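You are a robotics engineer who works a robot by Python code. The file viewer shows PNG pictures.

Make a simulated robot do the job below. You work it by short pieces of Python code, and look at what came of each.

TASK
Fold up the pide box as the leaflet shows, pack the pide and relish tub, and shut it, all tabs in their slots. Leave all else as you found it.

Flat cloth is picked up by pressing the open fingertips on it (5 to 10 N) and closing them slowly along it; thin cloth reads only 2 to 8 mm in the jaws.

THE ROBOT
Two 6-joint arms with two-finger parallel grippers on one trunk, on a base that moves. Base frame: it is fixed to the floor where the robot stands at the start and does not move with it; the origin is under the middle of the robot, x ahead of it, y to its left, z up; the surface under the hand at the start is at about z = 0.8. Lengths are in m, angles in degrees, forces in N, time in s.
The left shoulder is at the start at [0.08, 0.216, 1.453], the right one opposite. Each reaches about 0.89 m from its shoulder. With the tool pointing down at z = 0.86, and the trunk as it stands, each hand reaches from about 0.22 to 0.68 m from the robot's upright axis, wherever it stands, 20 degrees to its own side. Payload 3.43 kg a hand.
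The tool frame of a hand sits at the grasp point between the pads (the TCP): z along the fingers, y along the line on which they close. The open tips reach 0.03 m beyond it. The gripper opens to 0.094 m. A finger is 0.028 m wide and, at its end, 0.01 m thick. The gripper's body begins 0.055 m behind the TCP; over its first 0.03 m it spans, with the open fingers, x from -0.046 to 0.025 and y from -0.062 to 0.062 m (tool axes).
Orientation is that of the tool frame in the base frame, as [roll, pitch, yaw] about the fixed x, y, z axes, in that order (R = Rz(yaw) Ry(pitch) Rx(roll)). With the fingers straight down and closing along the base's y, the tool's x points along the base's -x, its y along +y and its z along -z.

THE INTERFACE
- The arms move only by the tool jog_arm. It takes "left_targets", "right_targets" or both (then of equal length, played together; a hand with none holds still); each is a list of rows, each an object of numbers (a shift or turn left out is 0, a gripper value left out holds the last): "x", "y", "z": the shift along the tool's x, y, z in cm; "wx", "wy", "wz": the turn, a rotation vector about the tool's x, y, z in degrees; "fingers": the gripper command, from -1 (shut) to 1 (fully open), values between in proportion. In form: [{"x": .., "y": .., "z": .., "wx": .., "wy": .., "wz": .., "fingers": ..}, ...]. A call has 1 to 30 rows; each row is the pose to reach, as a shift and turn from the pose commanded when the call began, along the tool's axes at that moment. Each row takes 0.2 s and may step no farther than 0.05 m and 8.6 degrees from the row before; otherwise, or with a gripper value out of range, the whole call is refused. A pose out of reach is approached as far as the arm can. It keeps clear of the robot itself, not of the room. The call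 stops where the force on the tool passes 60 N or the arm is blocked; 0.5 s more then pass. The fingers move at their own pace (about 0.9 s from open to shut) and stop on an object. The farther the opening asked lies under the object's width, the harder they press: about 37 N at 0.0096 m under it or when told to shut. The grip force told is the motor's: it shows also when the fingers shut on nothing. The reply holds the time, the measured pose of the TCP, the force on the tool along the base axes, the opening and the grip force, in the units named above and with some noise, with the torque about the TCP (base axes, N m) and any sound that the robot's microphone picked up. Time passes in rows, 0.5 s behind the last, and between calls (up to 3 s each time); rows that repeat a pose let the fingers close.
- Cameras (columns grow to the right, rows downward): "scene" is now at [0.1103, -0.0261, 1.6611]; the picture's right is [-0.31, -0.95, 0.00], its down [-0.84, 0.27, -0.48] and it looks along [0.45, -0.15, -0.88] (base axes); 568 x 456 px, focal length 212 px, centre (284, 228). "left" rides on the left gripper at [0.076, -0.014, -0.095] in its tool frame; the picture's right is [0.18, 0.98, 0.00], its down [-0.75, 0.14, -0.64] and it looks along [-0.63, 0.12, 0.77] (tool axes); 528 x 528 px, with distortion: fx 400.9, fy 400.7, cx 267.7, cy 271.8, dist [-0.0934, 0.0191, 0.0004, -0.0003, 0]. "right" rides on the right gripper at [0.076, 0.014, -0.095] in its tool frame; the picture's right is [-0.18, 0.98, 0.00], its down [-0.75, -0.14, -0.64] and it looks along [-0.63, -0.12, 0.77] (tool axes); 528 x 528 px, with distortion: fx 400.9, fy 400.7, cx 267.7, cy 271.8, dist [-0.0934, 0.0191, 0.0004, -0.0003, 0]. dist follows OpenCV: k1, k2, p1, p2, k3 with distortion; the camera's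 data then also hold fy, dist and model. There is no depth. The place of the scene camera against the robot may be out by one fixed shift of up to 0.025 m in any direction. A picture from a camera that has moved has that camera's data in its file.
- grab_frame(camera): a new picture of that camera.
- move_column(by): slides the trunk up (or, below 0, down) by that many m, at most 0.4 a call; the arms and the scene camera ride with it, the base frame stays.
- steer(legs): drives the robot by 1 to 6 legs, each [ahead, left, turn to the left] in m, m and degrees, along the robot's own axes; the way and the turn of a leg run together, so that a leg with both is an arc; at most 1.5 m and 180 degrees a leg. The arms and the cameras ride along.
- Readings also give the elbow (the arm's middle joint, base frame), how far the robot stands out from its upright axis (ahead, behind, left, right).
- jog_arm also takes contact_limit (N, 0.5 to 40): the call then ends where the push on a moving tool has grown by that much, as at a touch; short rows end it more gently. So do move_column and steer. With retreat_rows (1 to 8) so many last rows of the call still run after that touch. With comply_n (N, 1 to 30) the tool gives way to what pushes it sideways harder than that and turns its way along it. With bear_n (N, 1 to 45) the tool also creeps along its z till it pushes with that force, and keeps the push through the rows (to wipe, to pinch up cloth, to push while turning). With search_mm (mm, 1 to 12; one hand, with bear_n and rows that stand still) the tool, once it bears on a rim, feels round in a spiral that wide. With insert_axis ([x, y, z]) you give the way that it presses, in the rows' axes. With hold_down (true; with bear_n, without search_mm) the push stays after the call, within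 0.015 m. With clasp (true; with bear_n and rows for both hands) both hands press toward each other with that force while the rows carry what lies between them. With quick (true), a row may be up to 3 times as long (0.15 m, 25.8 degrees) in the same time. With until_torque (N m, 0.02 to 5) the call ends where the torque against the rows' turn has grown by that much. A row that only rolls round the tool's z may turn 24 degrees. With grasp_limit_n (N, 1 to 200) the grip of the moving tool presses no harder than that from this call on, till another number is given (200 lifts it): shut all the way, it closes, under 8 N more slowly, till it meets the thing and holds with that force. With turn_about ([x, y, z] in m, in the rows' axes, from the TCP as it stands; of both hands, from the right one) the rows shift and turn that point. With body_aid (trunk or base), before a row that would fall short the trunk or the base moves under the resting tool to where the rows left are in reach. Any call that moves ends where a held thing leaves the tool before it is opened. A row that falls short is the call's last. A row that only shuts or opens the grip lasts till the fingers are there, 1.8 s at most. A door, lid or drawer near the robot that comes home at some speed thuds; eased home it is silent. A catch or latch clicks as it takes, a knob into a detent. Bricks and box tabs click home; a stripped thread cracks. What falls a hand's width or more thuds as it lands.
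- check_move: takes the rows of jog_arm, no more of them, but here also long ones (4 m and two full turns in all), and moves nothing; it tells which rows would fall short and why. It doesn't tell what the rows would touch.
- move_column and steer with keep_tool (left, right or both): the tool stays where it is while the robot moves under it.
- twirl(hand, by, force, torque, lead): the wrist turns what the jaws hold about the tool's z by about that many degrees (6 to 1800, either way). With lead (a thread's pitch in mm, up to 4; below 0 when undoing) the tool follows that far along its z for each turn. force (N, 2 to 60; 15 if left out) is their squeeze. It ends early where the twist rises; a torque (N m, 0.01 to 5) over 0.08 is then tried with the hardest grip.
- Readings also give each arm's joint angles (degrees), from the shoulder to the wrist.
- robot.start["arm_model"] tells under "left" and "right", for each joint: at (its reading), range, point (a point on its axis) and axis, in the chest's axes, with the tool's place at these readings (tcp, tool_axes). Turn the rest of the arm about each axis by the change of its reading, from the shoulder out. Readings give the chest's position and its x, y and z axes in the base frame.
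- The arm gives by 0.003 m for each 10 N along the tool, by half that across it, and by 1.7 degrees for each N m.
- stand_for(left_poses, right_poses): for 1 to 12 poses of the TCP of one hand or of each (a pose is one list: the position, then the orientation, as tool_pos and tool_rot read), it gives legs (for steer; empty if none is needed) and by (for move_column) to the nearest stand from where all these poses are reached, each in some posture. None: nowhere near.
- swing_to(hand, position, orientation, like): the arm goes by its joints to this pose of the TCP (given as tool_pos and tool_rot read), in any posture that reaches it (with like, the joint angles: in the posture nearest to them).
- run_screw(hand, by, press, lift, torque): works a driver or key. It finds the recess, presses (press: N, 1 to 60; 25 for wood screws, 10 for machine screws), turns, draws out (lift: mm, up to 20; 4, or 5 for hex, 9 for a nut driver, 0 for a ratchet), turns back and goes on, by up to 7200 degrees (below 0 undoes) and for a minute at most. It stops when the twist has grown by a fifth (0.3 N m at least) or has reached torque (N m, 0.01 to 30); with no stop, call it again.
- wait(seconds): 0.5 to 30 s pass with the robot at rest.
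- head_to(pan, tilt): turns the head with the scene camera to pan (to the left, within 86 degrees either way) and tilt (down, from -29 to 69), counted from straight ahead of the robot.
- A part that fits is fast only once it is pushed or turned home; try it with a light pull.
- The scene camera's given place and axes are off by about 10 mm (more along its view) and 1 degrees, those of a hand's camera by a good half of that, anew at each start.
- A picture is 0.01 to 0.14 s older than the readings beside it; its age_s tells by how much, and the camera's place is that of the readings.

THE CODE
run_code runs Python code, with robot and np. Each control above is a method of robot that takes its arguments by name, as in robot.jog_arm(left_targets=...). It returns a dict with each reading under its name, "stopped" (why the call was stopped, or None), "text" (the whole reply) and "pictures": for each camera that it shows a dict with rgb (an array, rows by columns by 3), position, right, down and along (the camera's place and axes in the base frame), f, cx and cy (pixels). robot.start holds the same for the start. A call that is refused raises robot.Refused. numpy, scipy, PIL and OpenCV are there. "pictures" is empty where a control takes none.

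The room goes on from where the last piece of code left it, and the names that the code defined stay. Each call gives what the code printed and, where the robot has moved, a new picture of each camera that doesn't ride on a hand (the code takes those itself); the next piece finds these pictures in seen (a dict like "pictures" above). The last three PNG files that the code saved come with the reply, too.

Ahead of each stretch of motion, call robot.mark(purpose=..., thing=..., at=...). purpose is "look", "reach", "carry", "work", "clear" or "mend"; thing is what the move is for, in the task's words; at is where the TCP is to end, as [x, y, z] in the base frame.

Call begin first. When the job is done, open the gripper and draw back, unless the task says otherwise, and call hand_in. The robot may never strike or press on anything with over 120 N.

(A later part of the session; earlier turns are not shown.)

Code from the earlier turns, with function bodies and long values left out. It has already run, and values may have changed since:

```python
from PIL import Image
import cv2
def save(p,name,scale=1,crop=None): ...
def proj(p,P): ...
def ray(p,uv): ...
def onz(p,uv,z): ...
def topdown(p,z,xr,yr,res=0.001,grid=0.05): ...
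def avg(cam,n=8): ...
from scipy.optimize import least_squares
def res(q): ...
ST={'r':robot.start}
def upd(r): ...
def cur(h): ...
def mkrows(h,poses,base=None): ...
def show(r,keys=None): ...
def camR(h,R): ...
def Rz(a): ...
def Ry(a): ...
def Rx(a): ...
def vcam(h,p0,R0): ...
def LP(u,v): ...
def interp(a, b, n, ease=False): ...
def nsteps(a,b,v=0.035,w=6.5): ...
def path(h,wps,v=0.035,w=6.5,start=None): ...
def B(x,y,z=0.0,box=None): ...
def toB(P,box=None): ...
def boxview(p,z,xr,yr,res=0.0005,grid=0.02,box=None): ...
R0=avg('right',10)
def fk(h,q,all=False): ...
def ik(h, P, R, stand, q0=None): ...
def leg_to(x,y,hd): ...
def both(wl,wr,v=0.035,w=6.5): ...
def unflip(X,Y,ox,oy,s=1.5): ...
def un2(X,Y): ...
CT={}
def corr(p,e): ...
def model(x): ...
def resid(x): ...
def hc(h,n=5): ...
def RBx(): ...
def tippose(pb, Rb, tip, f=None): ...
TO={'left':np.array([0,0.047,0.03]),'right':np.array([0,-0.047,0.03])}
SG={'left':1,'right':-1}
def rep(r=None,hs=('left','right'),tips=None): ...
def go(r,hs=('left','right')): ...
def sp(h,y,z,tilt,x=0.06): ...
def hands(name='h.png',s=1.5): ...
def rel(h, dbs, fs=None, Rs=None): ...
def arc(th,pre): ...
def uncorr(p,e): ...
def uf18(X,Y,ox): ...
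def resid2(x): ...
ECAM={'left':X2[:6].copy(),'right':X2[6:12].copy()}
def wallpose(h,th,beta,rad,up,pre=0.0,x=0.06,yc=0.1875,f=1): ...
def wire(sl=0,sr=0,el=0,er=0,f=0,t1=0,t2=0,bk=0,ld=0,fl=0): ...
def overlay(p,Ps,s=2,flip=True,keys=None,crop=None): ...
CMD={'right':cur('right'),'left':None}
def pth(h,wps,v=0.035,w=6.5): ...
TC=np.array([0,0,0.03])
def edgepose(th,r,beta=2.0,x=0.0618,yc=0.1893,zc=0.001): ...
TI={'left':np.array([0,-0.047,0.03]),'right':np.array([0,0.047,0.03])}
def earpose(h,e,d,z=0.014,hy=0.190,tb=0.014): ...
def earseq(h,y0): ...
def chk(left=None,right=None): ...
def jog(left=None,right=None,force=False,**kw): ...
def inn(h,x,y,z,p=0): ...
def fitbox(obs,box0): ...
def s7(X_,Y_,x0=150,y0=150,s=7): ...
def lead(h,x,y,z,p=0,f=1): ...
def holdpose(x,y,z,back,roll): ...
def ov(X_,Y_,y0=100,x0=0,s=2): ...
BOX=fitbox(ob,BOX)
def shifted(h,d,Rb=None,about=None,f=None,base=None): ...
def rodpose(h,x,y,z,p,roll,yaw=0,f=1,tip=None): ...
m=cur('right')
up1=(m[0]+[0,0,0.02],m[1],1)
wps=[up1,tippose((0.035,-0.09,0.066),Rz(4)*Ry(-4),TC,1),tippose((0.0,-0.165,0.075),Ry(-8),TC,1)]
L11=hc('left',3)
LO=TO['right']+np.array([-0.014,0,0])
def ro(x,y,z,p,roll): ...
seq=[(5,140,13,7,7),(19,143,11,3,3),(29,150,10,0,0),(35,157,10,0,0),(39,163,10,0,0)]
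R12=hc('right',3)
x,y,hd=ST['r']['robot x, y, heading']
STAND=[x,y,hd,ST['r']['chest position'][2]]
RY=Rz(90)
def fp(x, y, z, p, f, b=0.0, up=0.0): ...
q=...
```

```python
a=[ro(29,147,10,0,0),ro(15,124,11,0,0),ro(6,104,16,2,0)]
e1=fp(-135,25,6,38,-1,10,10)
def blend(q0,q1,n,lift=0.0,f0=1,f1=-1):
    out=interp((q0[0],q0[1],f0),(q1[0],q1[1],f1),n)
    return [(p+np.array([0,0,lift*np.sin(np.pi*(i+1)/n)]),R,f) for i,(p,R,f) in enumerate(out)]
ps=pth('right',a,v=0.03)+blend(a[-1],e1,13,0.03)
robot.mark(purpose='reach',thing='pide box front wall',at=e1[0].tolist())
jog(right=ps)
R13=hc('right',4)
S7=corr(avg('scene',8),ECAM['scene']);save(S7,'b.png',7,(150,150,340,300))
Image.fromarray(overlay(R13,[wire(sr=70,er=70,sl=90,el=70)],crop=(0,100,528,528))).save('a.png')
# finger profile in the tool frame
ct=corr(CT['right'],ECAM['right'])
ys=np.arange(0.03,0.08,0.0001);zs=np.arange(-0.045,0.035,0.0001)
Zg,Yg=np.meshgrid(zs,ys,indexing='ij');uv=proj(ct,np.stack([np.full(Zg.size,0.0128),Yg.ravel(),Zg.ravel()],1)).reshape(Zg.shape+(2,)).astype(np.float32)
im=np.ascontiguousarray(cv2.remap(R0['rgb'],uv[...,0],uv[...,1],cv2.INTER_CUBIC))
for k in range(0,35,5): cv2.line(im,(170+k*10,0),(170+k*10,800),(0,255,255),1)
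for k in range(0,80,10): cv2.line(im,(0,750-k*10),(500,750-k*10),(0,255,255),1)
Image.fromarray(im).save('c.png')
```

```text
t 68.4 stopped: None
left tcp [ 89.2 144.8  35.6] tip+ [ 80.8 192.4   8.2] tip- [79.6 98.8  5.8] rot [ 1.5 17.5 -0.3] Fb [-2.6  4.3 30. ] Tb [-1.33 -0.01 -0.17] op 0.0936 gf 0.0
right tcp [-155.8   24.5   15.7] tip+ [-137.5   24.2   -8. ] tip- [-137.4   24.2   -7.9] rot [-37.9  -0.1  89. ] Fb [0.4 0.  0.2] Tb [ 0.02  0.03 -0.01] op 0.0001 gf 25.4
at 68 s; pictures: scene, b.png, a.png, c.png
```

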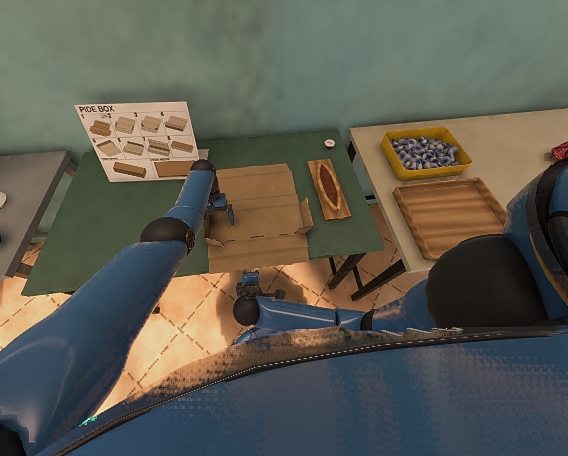

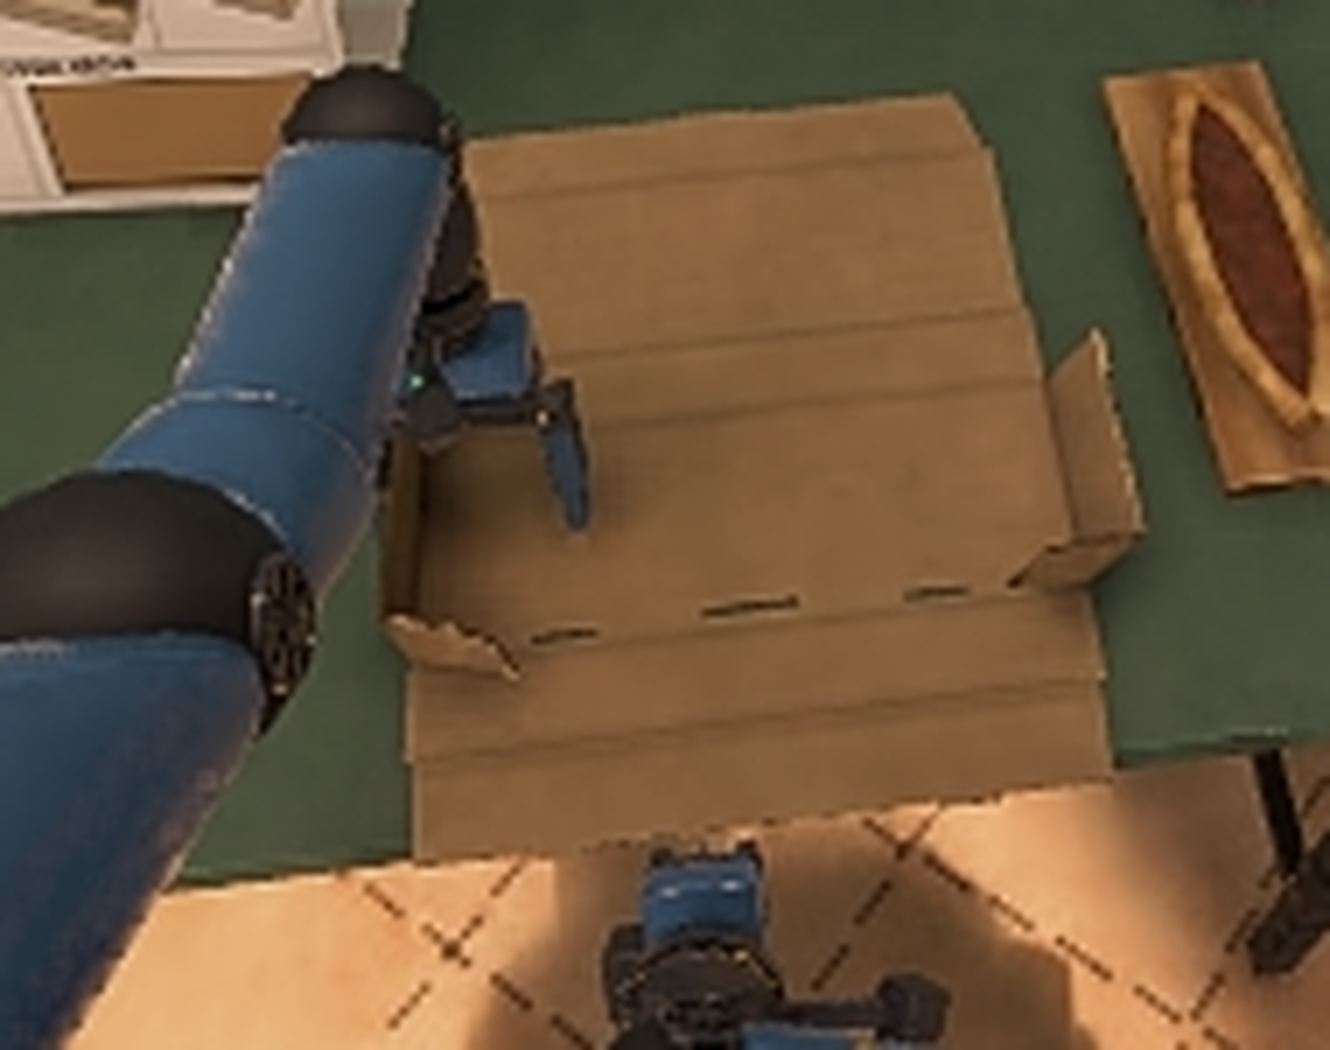

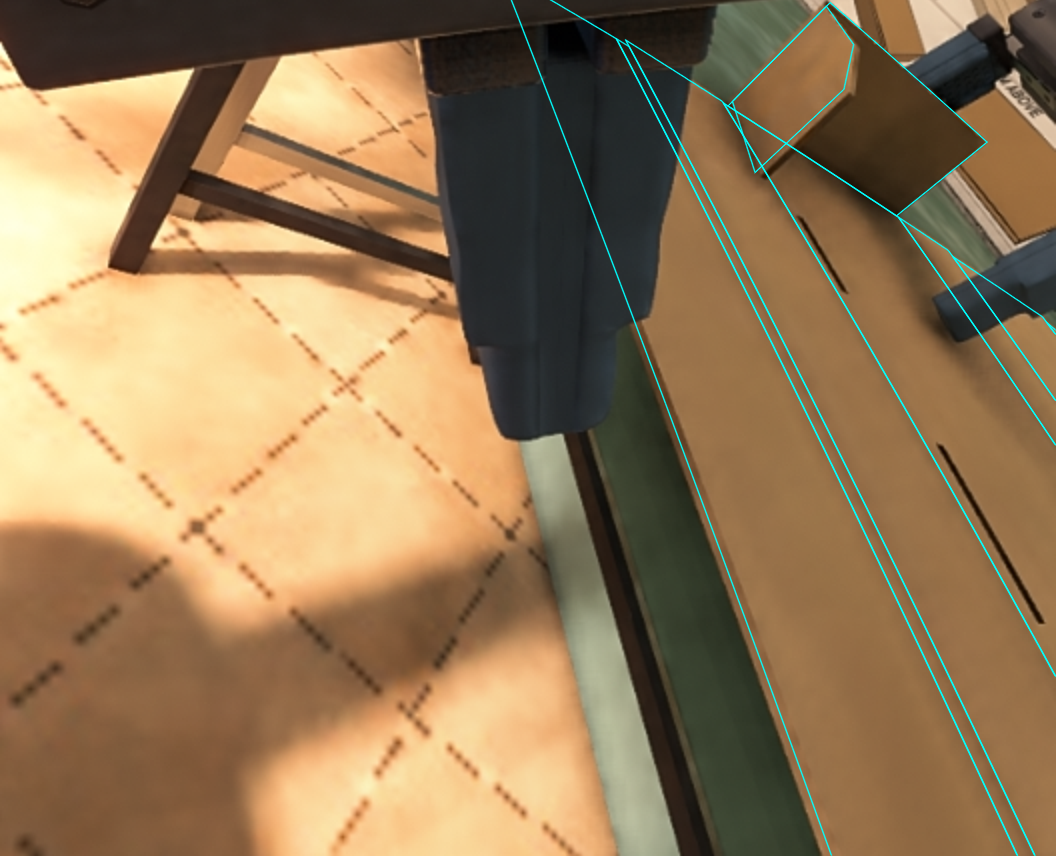

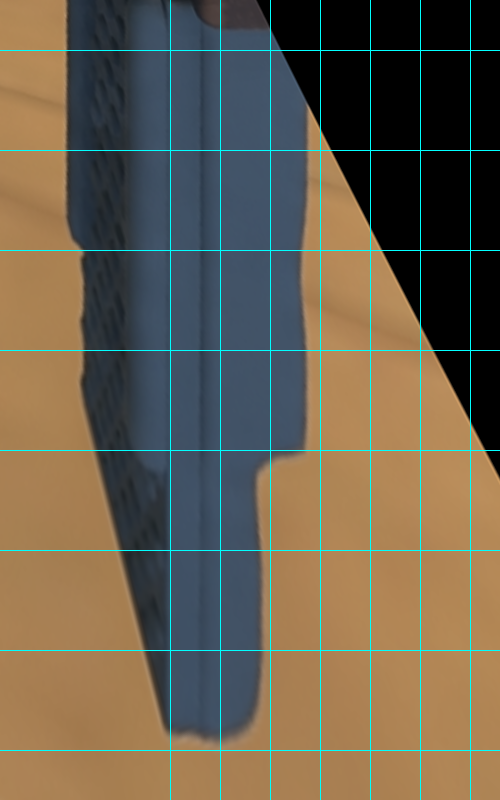

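```python
def uvec(a): a=np.radians(a);return np.array([-np.cos(a),np.sin(a)])
def nout(a): a=np.radians(a);return np.array([-np.sin(a),-np.cos(a)])
def chainpt(ph,ga,r): return np.array([0,1.5])+55.5*uvec(ph)+6.5*uvec(ph+ga/2)+r*uvec(ph+ga)
YP=25
def edgeq(ph,ga,p,f=-1):
    e=chainpt(ph,ga,53)+nout(ph+ga)*1;return fp(e[0],YP,e[1],p,f,10,11)
def faceq(ph,ga,p,f=-1,r=45):
    e=chainpt(ph,ga,r)+nout(ph+ga)*5;return fp(e[0],YP,e[1],p,f,6,4)
print((toB(edgeq(19,34,37)[0])*1000).round(),(toB(faceq(19,34,37,r=46)[0])*1000).round())
robot.mark(purpose='work',thing='pide box front wall',at=faceq(90,50,12)[0].tolist())
ps=[fp(-122,YP,0.5,38,-1,10,11),edgeq(0,0,38),edgeq(1.5,5,38),edgeq(5,13,38),edgeq(10,23,38),edgeq(16,31,38),faceq(23,36,37,r=46)]
jog(right=ps)
def lookR(name='a.png',**k):
    p=hc('right',3);Image.fromarray(overlay(p,[wire(**k)],crop=(0,100,528,528))).save(name);return p
R13=lookR(sl=90,el=75,f=23,t1=18,t2=18,sr=65,er=80)
```

```text
[-110.   25.   74.] [-110.   25.   74.]
t 70.2 stopped: None
left tcp [ 88.6 145.9  35.3] tip+ [ 80.2 193.9   7.8] tip- [79.1 99.5  5.6] rot [ 1.4 17.3 -0.3] Fb [-0.4  7.4 27.7] Tb [-1.49 -0.03  0.  ] op 0.0944 gf 0.5
right tcp [-103.1   23.3   78.7] tip+ [-85.5  23.1  54.5] tip- [-85.4  23.1  54.5] rot [-36.2   0.2  89.6] Fb [-7.  -4.2 -1.7] Tb [-0.17  0.21 -0.15] op 0.0001 gf 25.5
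at 70 s; pictures: scene, a.png
```

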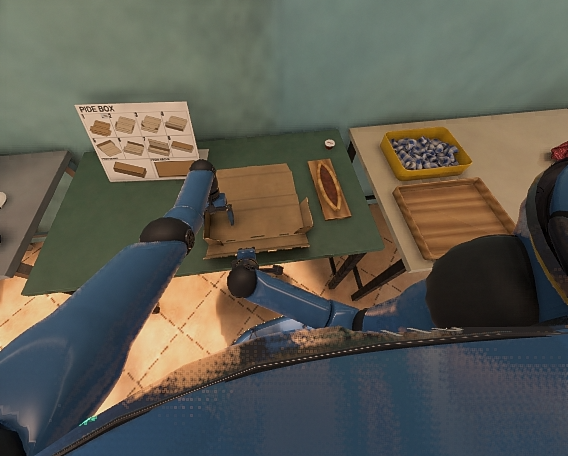

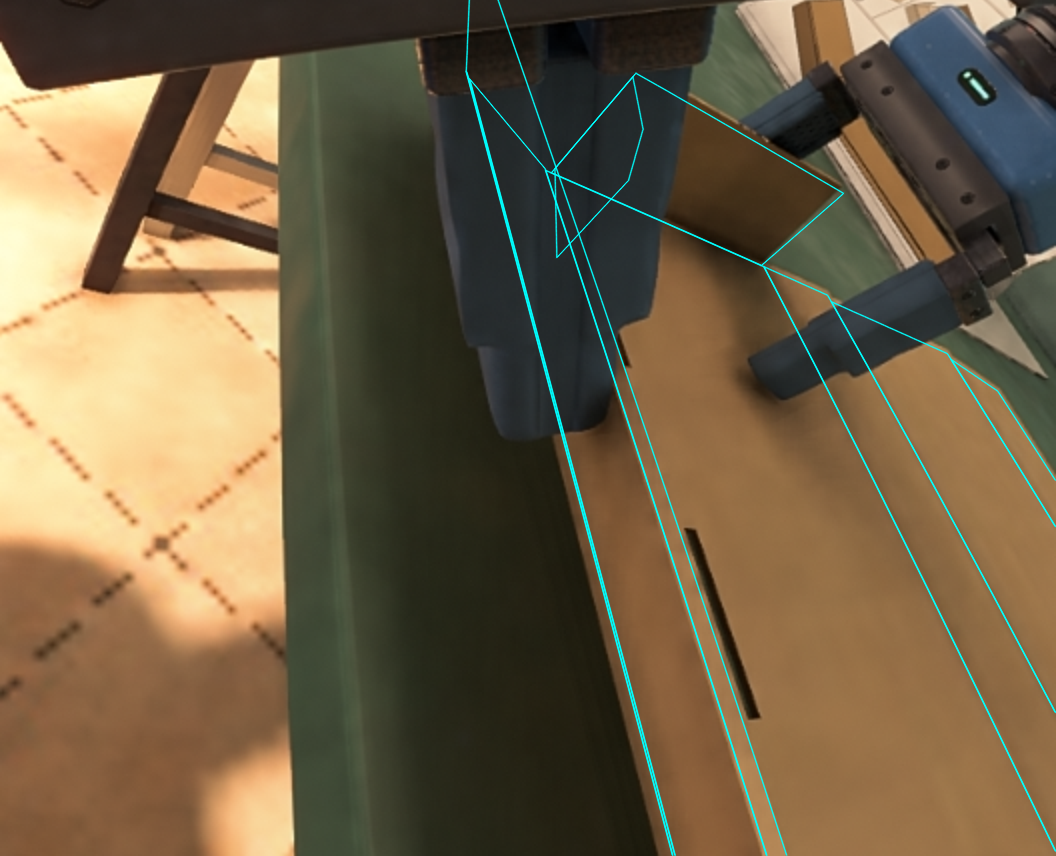

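```python
ps=[faceq(ph,ga,p) for ph,ga,p in [(31,38,35),(40,40,32),(49,41,29),(58,42,26),(66,43,23)]]
jog(right=ps)
R13=lookR(sl=90,el=80,f=66,t1=21,t2=22,sr=65,er=85)
S7=corr(avg('scene',8),ECAM['scene']);save(S7,'b.png',7,(150,150,340,300))
```

```text
t 71.7 stopped: None
left tcp [ 88.8 145.9  35.4] tip+ [ 80.2 193.2   8.1] tip- [ 79.4 100.3   5.5] rot [ 1.7 17.4 -0. ] Fb [-1.6  8.  30.6] Tb [-1.27 -0.06 -0.05] op 0.0929 gf 0.0
right tcp [-27.4  24.6 124.3] tip+ [-15.9  24.5  96.6] tip- [-15.9  24.5  96.6] rot [-22.5   0.   89.9] Fb [-3.1 -2.8  1.8] Tb [-0.04  0.02 -0.03] op 0.0001 gf 25.5
at 72 s; pictures: scene, a.png, b.png
```

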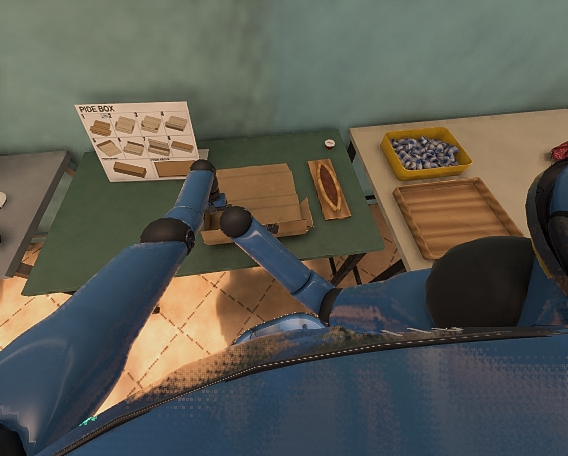

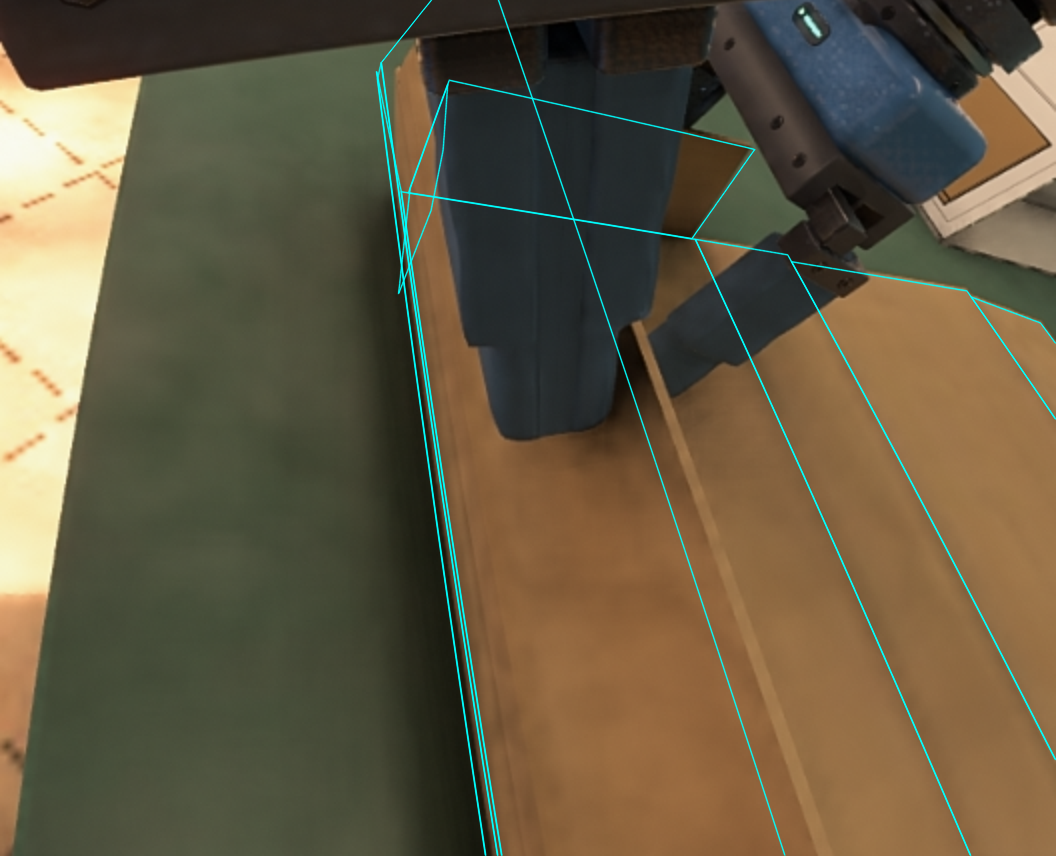

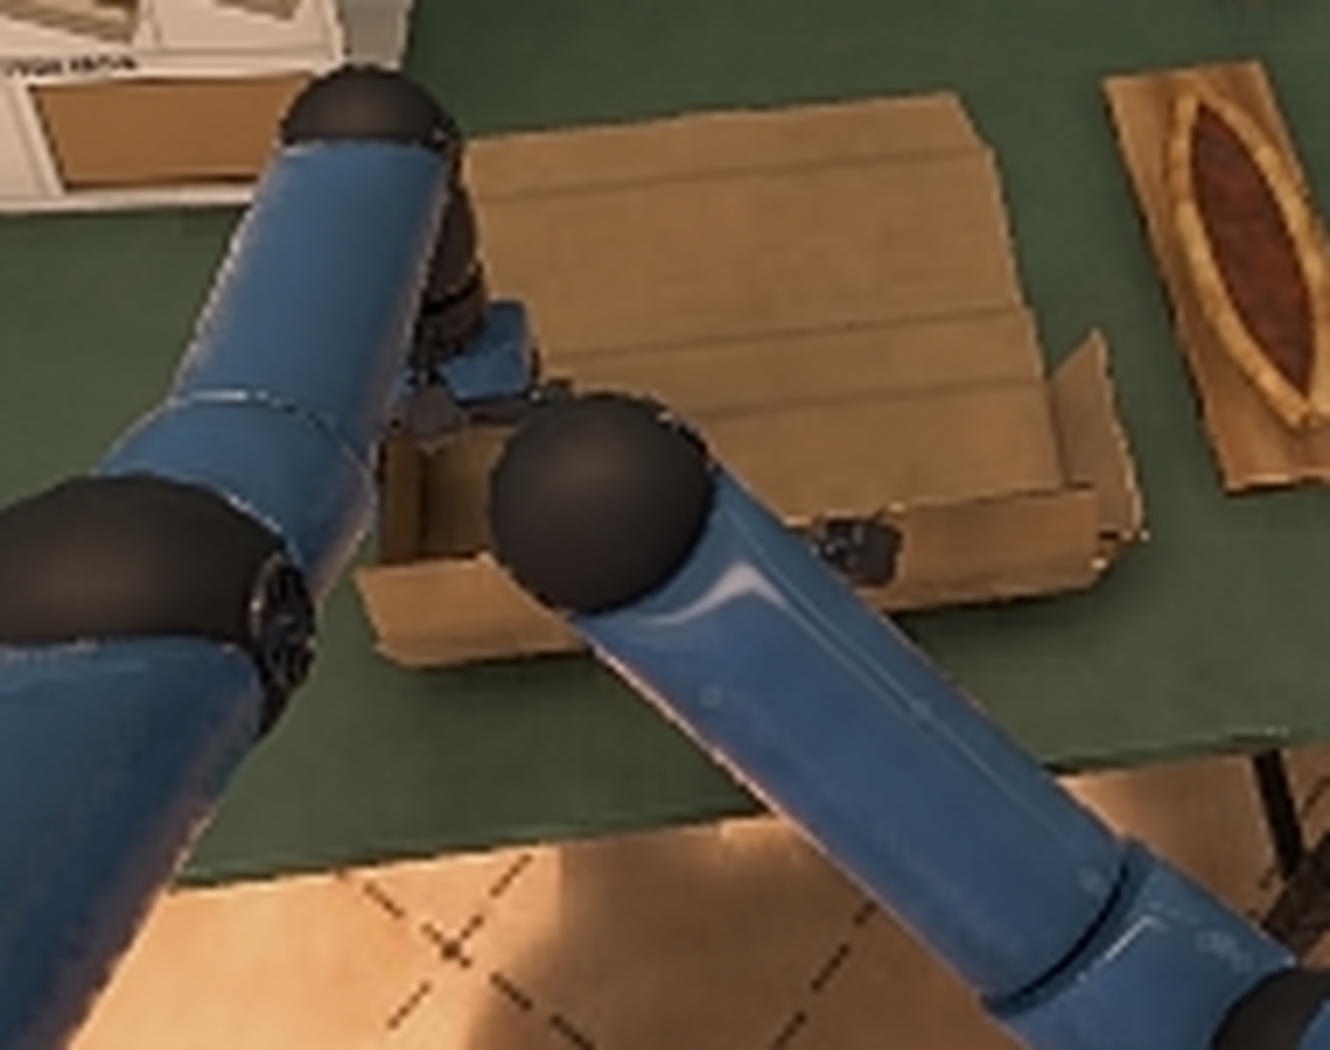

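```python
def fitchain(p,edge,crease=None,x0=(70,40)):
    # pixels on the inner wall's free edge / on the first top crease
    def dist(P2,uv):
        d=RBx().inv().apply(ray(p,uv));c=toB(p['position'])*1000;d2=d[:,[0,2]];d2/=np.linalg.norm(d2,axis=1,keepdims=True)
        v=P2-c[[0,2]];return d2[:,0]*v[1]-d2[:,1]*v[0]
    def f(x):
        r=list(dist(chainpt(x[0],x[1],53),edge))
        if crease is not None: r+=list(dist(np.array([0,1.5])+55.5*uvec(x[0]),crease))
        return r
    s=least_squares(f,x0);return s.x,s.fun
print(fitchain(R13,[ov(640,325),ov(824,850)],[ov(428,330),ov(507,850)]))
ps=[faceq(ph,ga,p,f,r) for ph,ga,p,f,r in [(74,44,20,-1,45),(82,46,17,-1,45),(89,49,14,-0.9,45),(91,58,11,-0.7,45)]]
jog(right=ps)
R13=lookR(sl=90,el=90,f=91,t1=29,t2=29,sr=65,er=90)
S7=corr(avg('scene',8),ECAM['scene']);save(S7,'b.png',7,(150,150,340,300))
```

```text
(array([70.1195, 40.0596]), array([-0.2555,  0.2537, -0.3731,  0.3744]))
t 73.0 stopped: None
left tcp [ 90.5 145.   36.2] tip+ [ 82.1 192.7   8.9] tip- [81.7 99.1  6.1] rot [ 1.8 16.7  0.3] Fb [ 3.2  6.2 30.5] Tb [-1.26 -0.27  0.23] op 0.0936 gf 0.0
right tcp [ 21.6  22.2 114.7] tip+ [20.4 22.3 84. ] tip- [33.4 22.2 86.4] rot [-10.3  -0.1  89.9] Fb [-7.4 -1.1  1.6] Tb [-0.04  0.17  0.03] op 0.0132 gf 0.1
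at 73 s; pictures: scene, a.png, b.png
```

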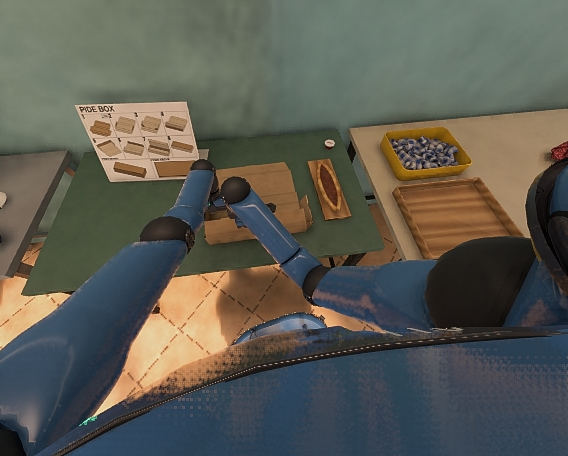

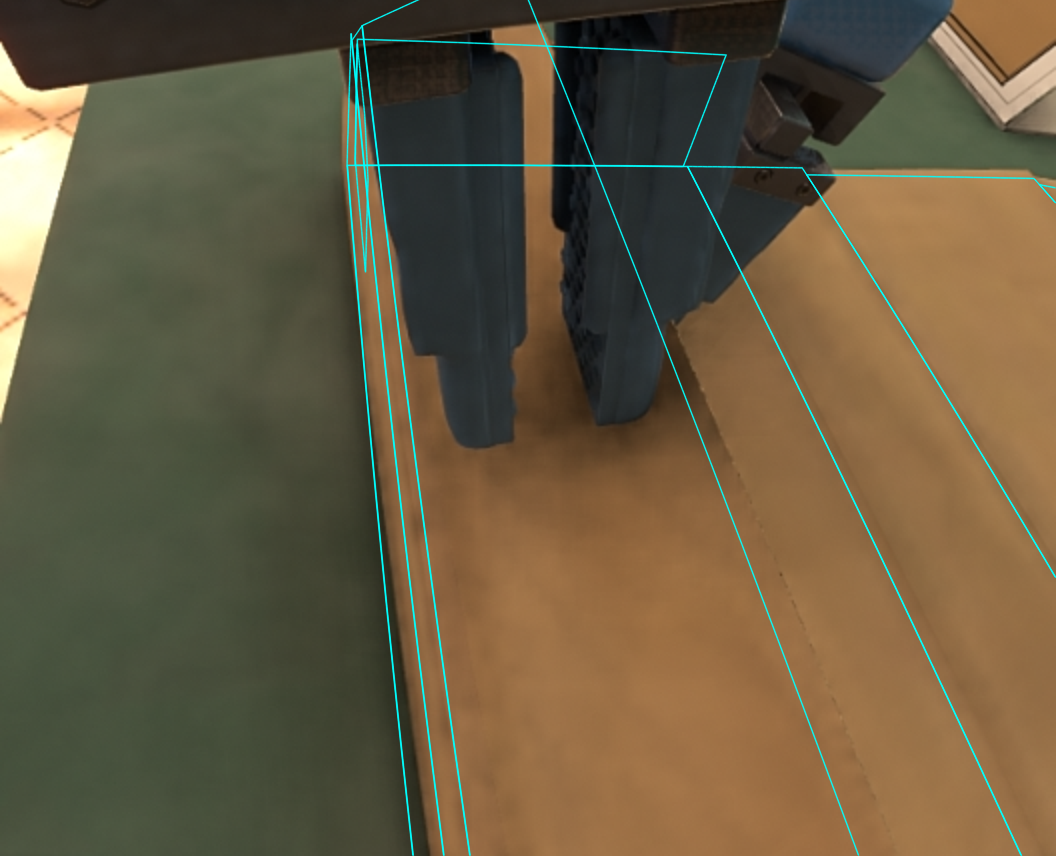

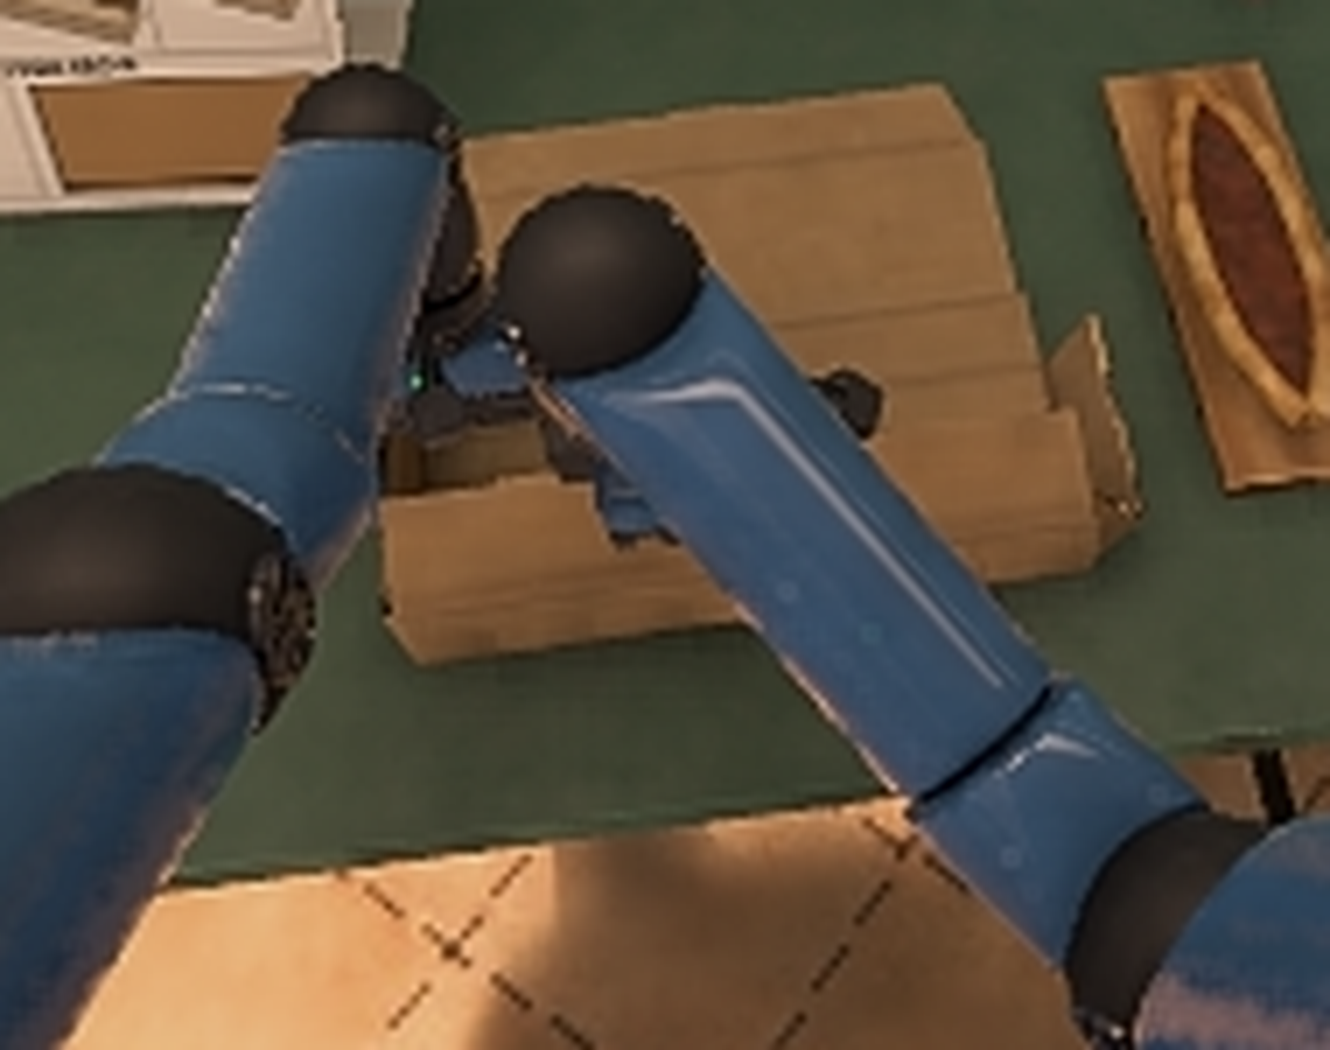

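```python
S7=corr(avg('scene',12),ECAM['scene'])
ob=[(S7,s7(941,85),(0.3841,-0.1648,0.002),0.4),(S7,s7(1022,293),(0.1985,-0.1875,0.002),0.5),(S7,s7(422,665),(0,0.1885,0.0),0.6),(S7,s7(1097,569),(0,-0.1885,0.0),0.6),
    (R13,ov(1030,171),(0.3312,0.1827,0.002),2)]
b2=fitbox(ob,BOX);print(toB(b2['o'])*1000,b2['a']-BOX['a'])
BOX=b2
print(fitchain(R13,[ov(682,335),ov(890,850)],None,(91,55)))
for ph in [90,93,96]:
    print(ph,[ (ga,np.round(np.mean([ (lambda d,c,P:(d[0]*(P[1]-c[2])-d[2]*(P[0]-c[0]))/np.hypot(d[0],d[2]))(RBx().inv().apply(ray(R13,[uv]))[0],toB(R13['position'])*1000,chainpt(ph,ga,53)) for uv in [ov(682,335),ov(890,850)]]),1)) for ga in [45,50,55,60,65]])
rep()
L11=hc('left',3)
Image.fromarray(np.hstack([overlay(L11,[wire(sl=90,el=90,f=91,t1=28,t2=28)],crop=(0,100,528,528)),overlay(R13,[wire(sl=90,el=90,f=91,t1=28,t2=28)],crop=(0,100,528,528))])).save('a.png')
Image.fromarray(overlay(S7,[wire(sl=90,el=90,f=91,t1=28,t2=28,sr=65,er=90)],s=7,flip=False,crop=(150,150,340,270))).save('b.png')
```

```text
[ 0.5364 -0.2392 14.396 ] [ 0.3 -0.2  1.1 -0.4 -0.4  0.2 -0.7 -0.4  0.5  0.2]
[ 5.2707 -6.0319  0.    ] 1.8850168316883629
(array([107.7122,   0.0016]), array([-0.8353,  0.8198]))
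90 [(45, np.float64(-1.4)), (50, np.float64(-0.4)), (55, np.float64(0.2)), (60, np.float64(0.4)), (65, np.float64(0.2))]
93 [(45, np.float64(1.8)), (50, np.float64(2.6)), (55, np.float64(2.9)), (60, np.float64(2.8)), (65, np.float64(2.4))]
96 [(45, np.float64(4.7)), (50, np.float64(5.2)), (55, np.float64(5.3)), (60, np.float64(5.0)), (65, np.float64(4.3))]
left tcp [ 90.2 148.1  36.2] tip+ [ 83.3 196.1   8.9] tip- [ 79.8 102.6   6.1] rot [ 1.8 16.7 -1.6] Fb [ 3.4  6.  30.5] Tb [-1.27 -0.23  0.23] op 0.0936 gf 0.0
right tcp [ 17.2  27.7 114.7] tip+ [16.1 27.8 84. ] tip- [29.1 27.3 86.4] rot [-10.3  -0.1  88. ] Fb [-7.5 -0.9  1.6] Tb [-0.04  0.17  0.03] op 0.0132 gf 0.1
at 73 s; pictures: b.png
```

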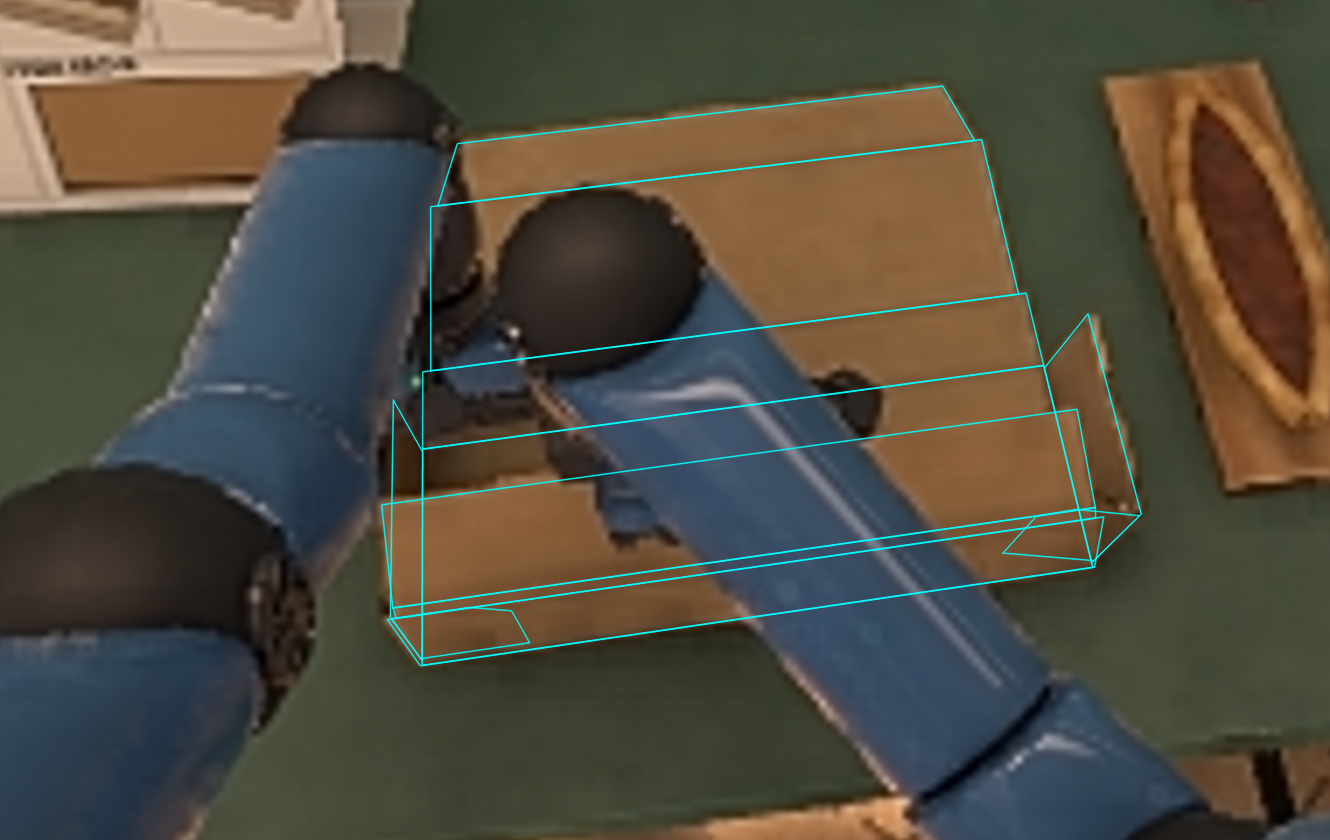

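```python
BOX['a']=14.1;BOX['o']=BOX['o']+RBx().apply([0.0005,0,0])
YP=27
def leadf(ps):
    fs=[q[2] for q in ps];fs=fs[1:]+fs[-1:]
    return [(q[0],q[1],f) for q,f in zip(ps,fs)]
robot.mark(purpose='work',thing='pide box inner wall',at=fp(8,YP,20,0,-0.8)[0].tolist())
ps=[faceq(90,ga,p,f,r) for ga,p,f,r in [(59,10,-0.7,43),(65,8,-0.55,42.5),(71,6.5,-0.4,42),(77,5,-0.25,42),(83,3,-0.1,42),(88,1.5,0.05,42),(92,0,0.2,42)]]
jog(right=leadf(ps))
R13=lookR(sl=90,el=90,f=90,t1=46,t2=46,sr=75,er=90)
S7=corr(avg('scene',8),ECAM['scene']);save(S7,'b.png',7,(150,150,340,270))
```

```text
t 74.9 stopped: None
left tcp [ 90.2 148.5  37. ] tip+ [ 83.  196.    9.4] tip- [ 80.  102.8   7.2] rot [ 1.4 16.9 -1.4] Fb [ 2.5  5.3 31.3] Tb [-1.38 -0.15  0.11] op 0.0933 gf 0.1
right tcp [19.9 26.5 98. ] tip+ [-8.1 26.8 67.4] tip- [49.2 26.5 68.7] rot [-1.3 -0.2 89.7] Fb [ 4.6 -0.2 12.8] Tb [-0.09 -0.56 -0.01] op 0.0573 gf 3.0
at 75 s; pictures: scene, a.png, b.png
```

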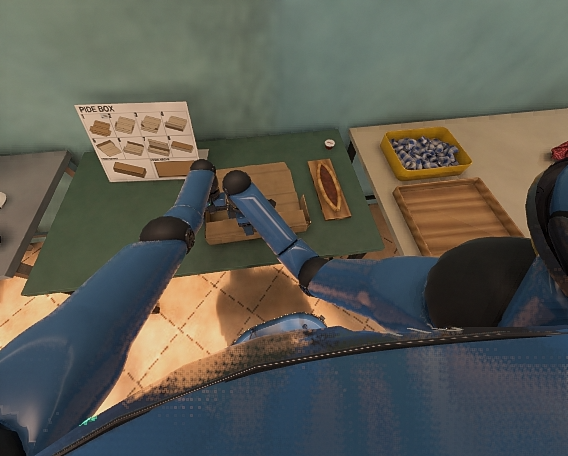

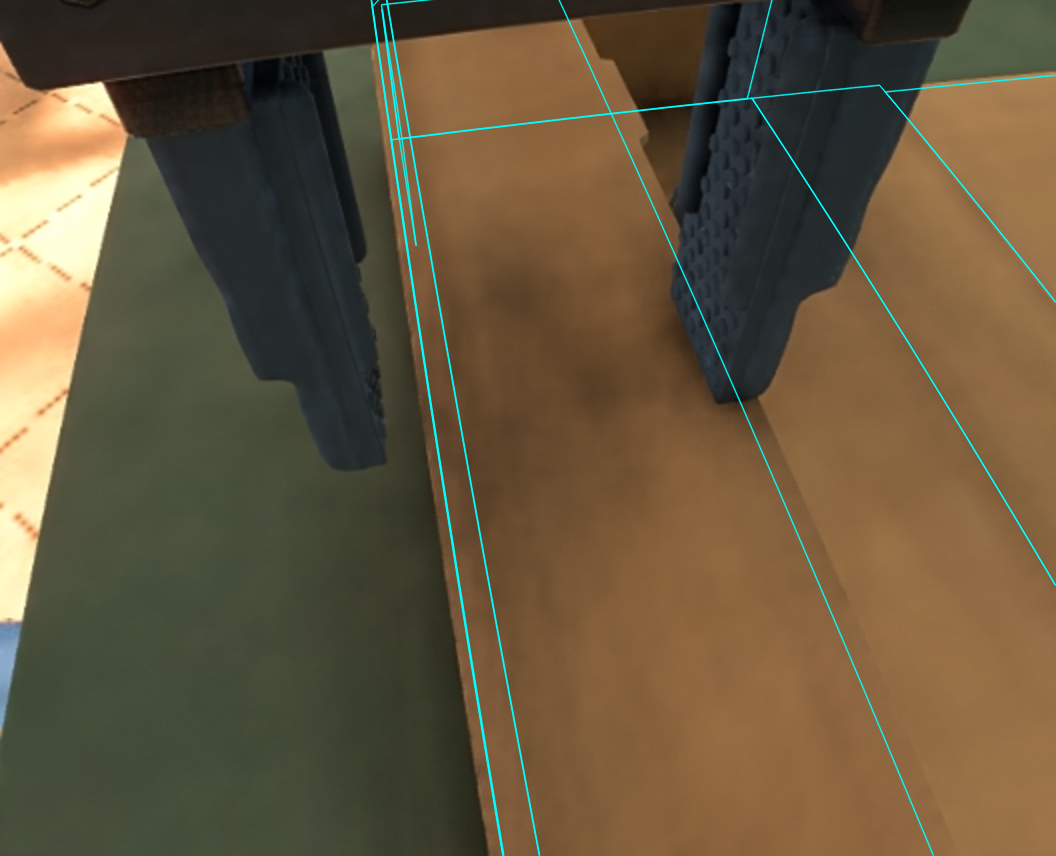

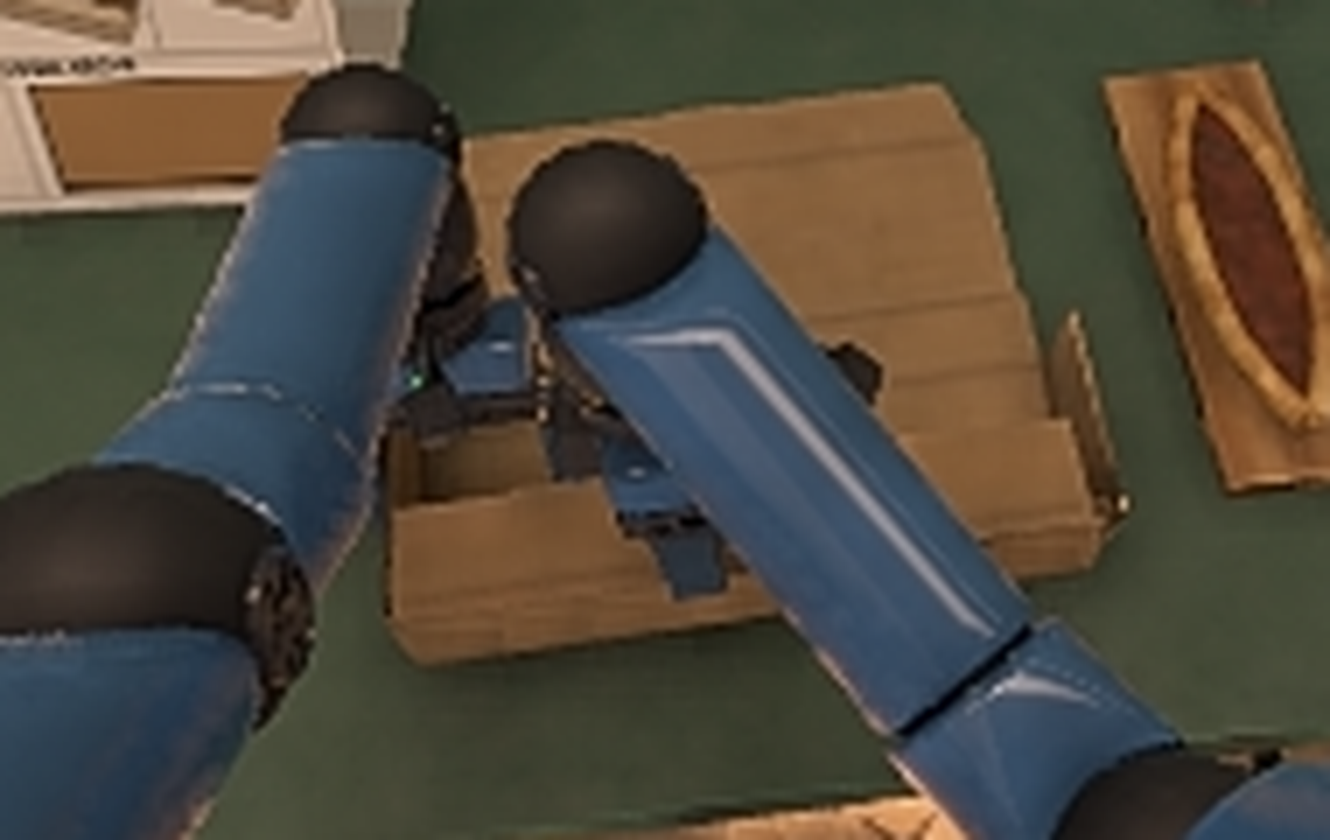

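```python
def padq(ga,r,xf=-4,dz=0):
    e=chainpt(90,ga,r)+nout(90+ga)*1;w=e[0]-xf;return fp(e[0],YP,e[1]+dz,0,w/47-1)
ps=[padq(ga,r,xf) for ga,r,xf in [(100,41,-9),(109,41,-7),(118,40.5,-5),(127,40,-4),(136,40,-3.5),(144,39.5,-3)]]
for q in ps: print((toB(q[0])*1000).round(1),round(q[2],2))
jog(right=leadf(ps))
R13=lookR(sl=90,el=90,f=90,t1=70,t2=70,sr=85,er=90)
S7=corr(avg('scene',8),ECAM['scene']);save(S7,'b.png',7,(150,150,340,270))
```

```text
[18.3 27.  85. ] 0.16
[18.7 27.  78.4] 0.09
[18.4 27.  72.2] -0.0
[17.2 27.  66.6] -0.1
[15.5 27.  61.4] -0.19
[13.6 27.  57.6] -0.29
t 76.7 stopped: stopped in row 6 (right hand): the force on the tool passed its limit at 61 N (the readings are from after the stop); the commanded pose is now the measured one
left tcp [ 98.8 150.3  35.4] tip+ [ 91.6 197.9   7.3] tip- [ 88.9 104.    6. ] rot [ 0.8 16.6 -1.4] Fb [-3.3  0.3  8.6] Tb [-0.39  0.07 -0.11] op 0.0939 gf 0.1
right tcp [28.1 29.4 87.3] tip+ [11.1 29.5 57.6] tip- [44.1 29.3 57. ] rot [ 1.   0.  89.6] Fb [-0.3 -0.4  7.3] Tb [-0.07 -0.01 -0.02] op 0.033 gf 0.3
  > stops so far: 1, the hardest at 61 N
  > stopped in row 6 (right hand): the force on the tool passed its limit at 61 N (the readings are from after the stop); the commanded pose is now the measured one
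at 77 s; hardest force stop 61 N; pictures: scene, a.png, b.png
```

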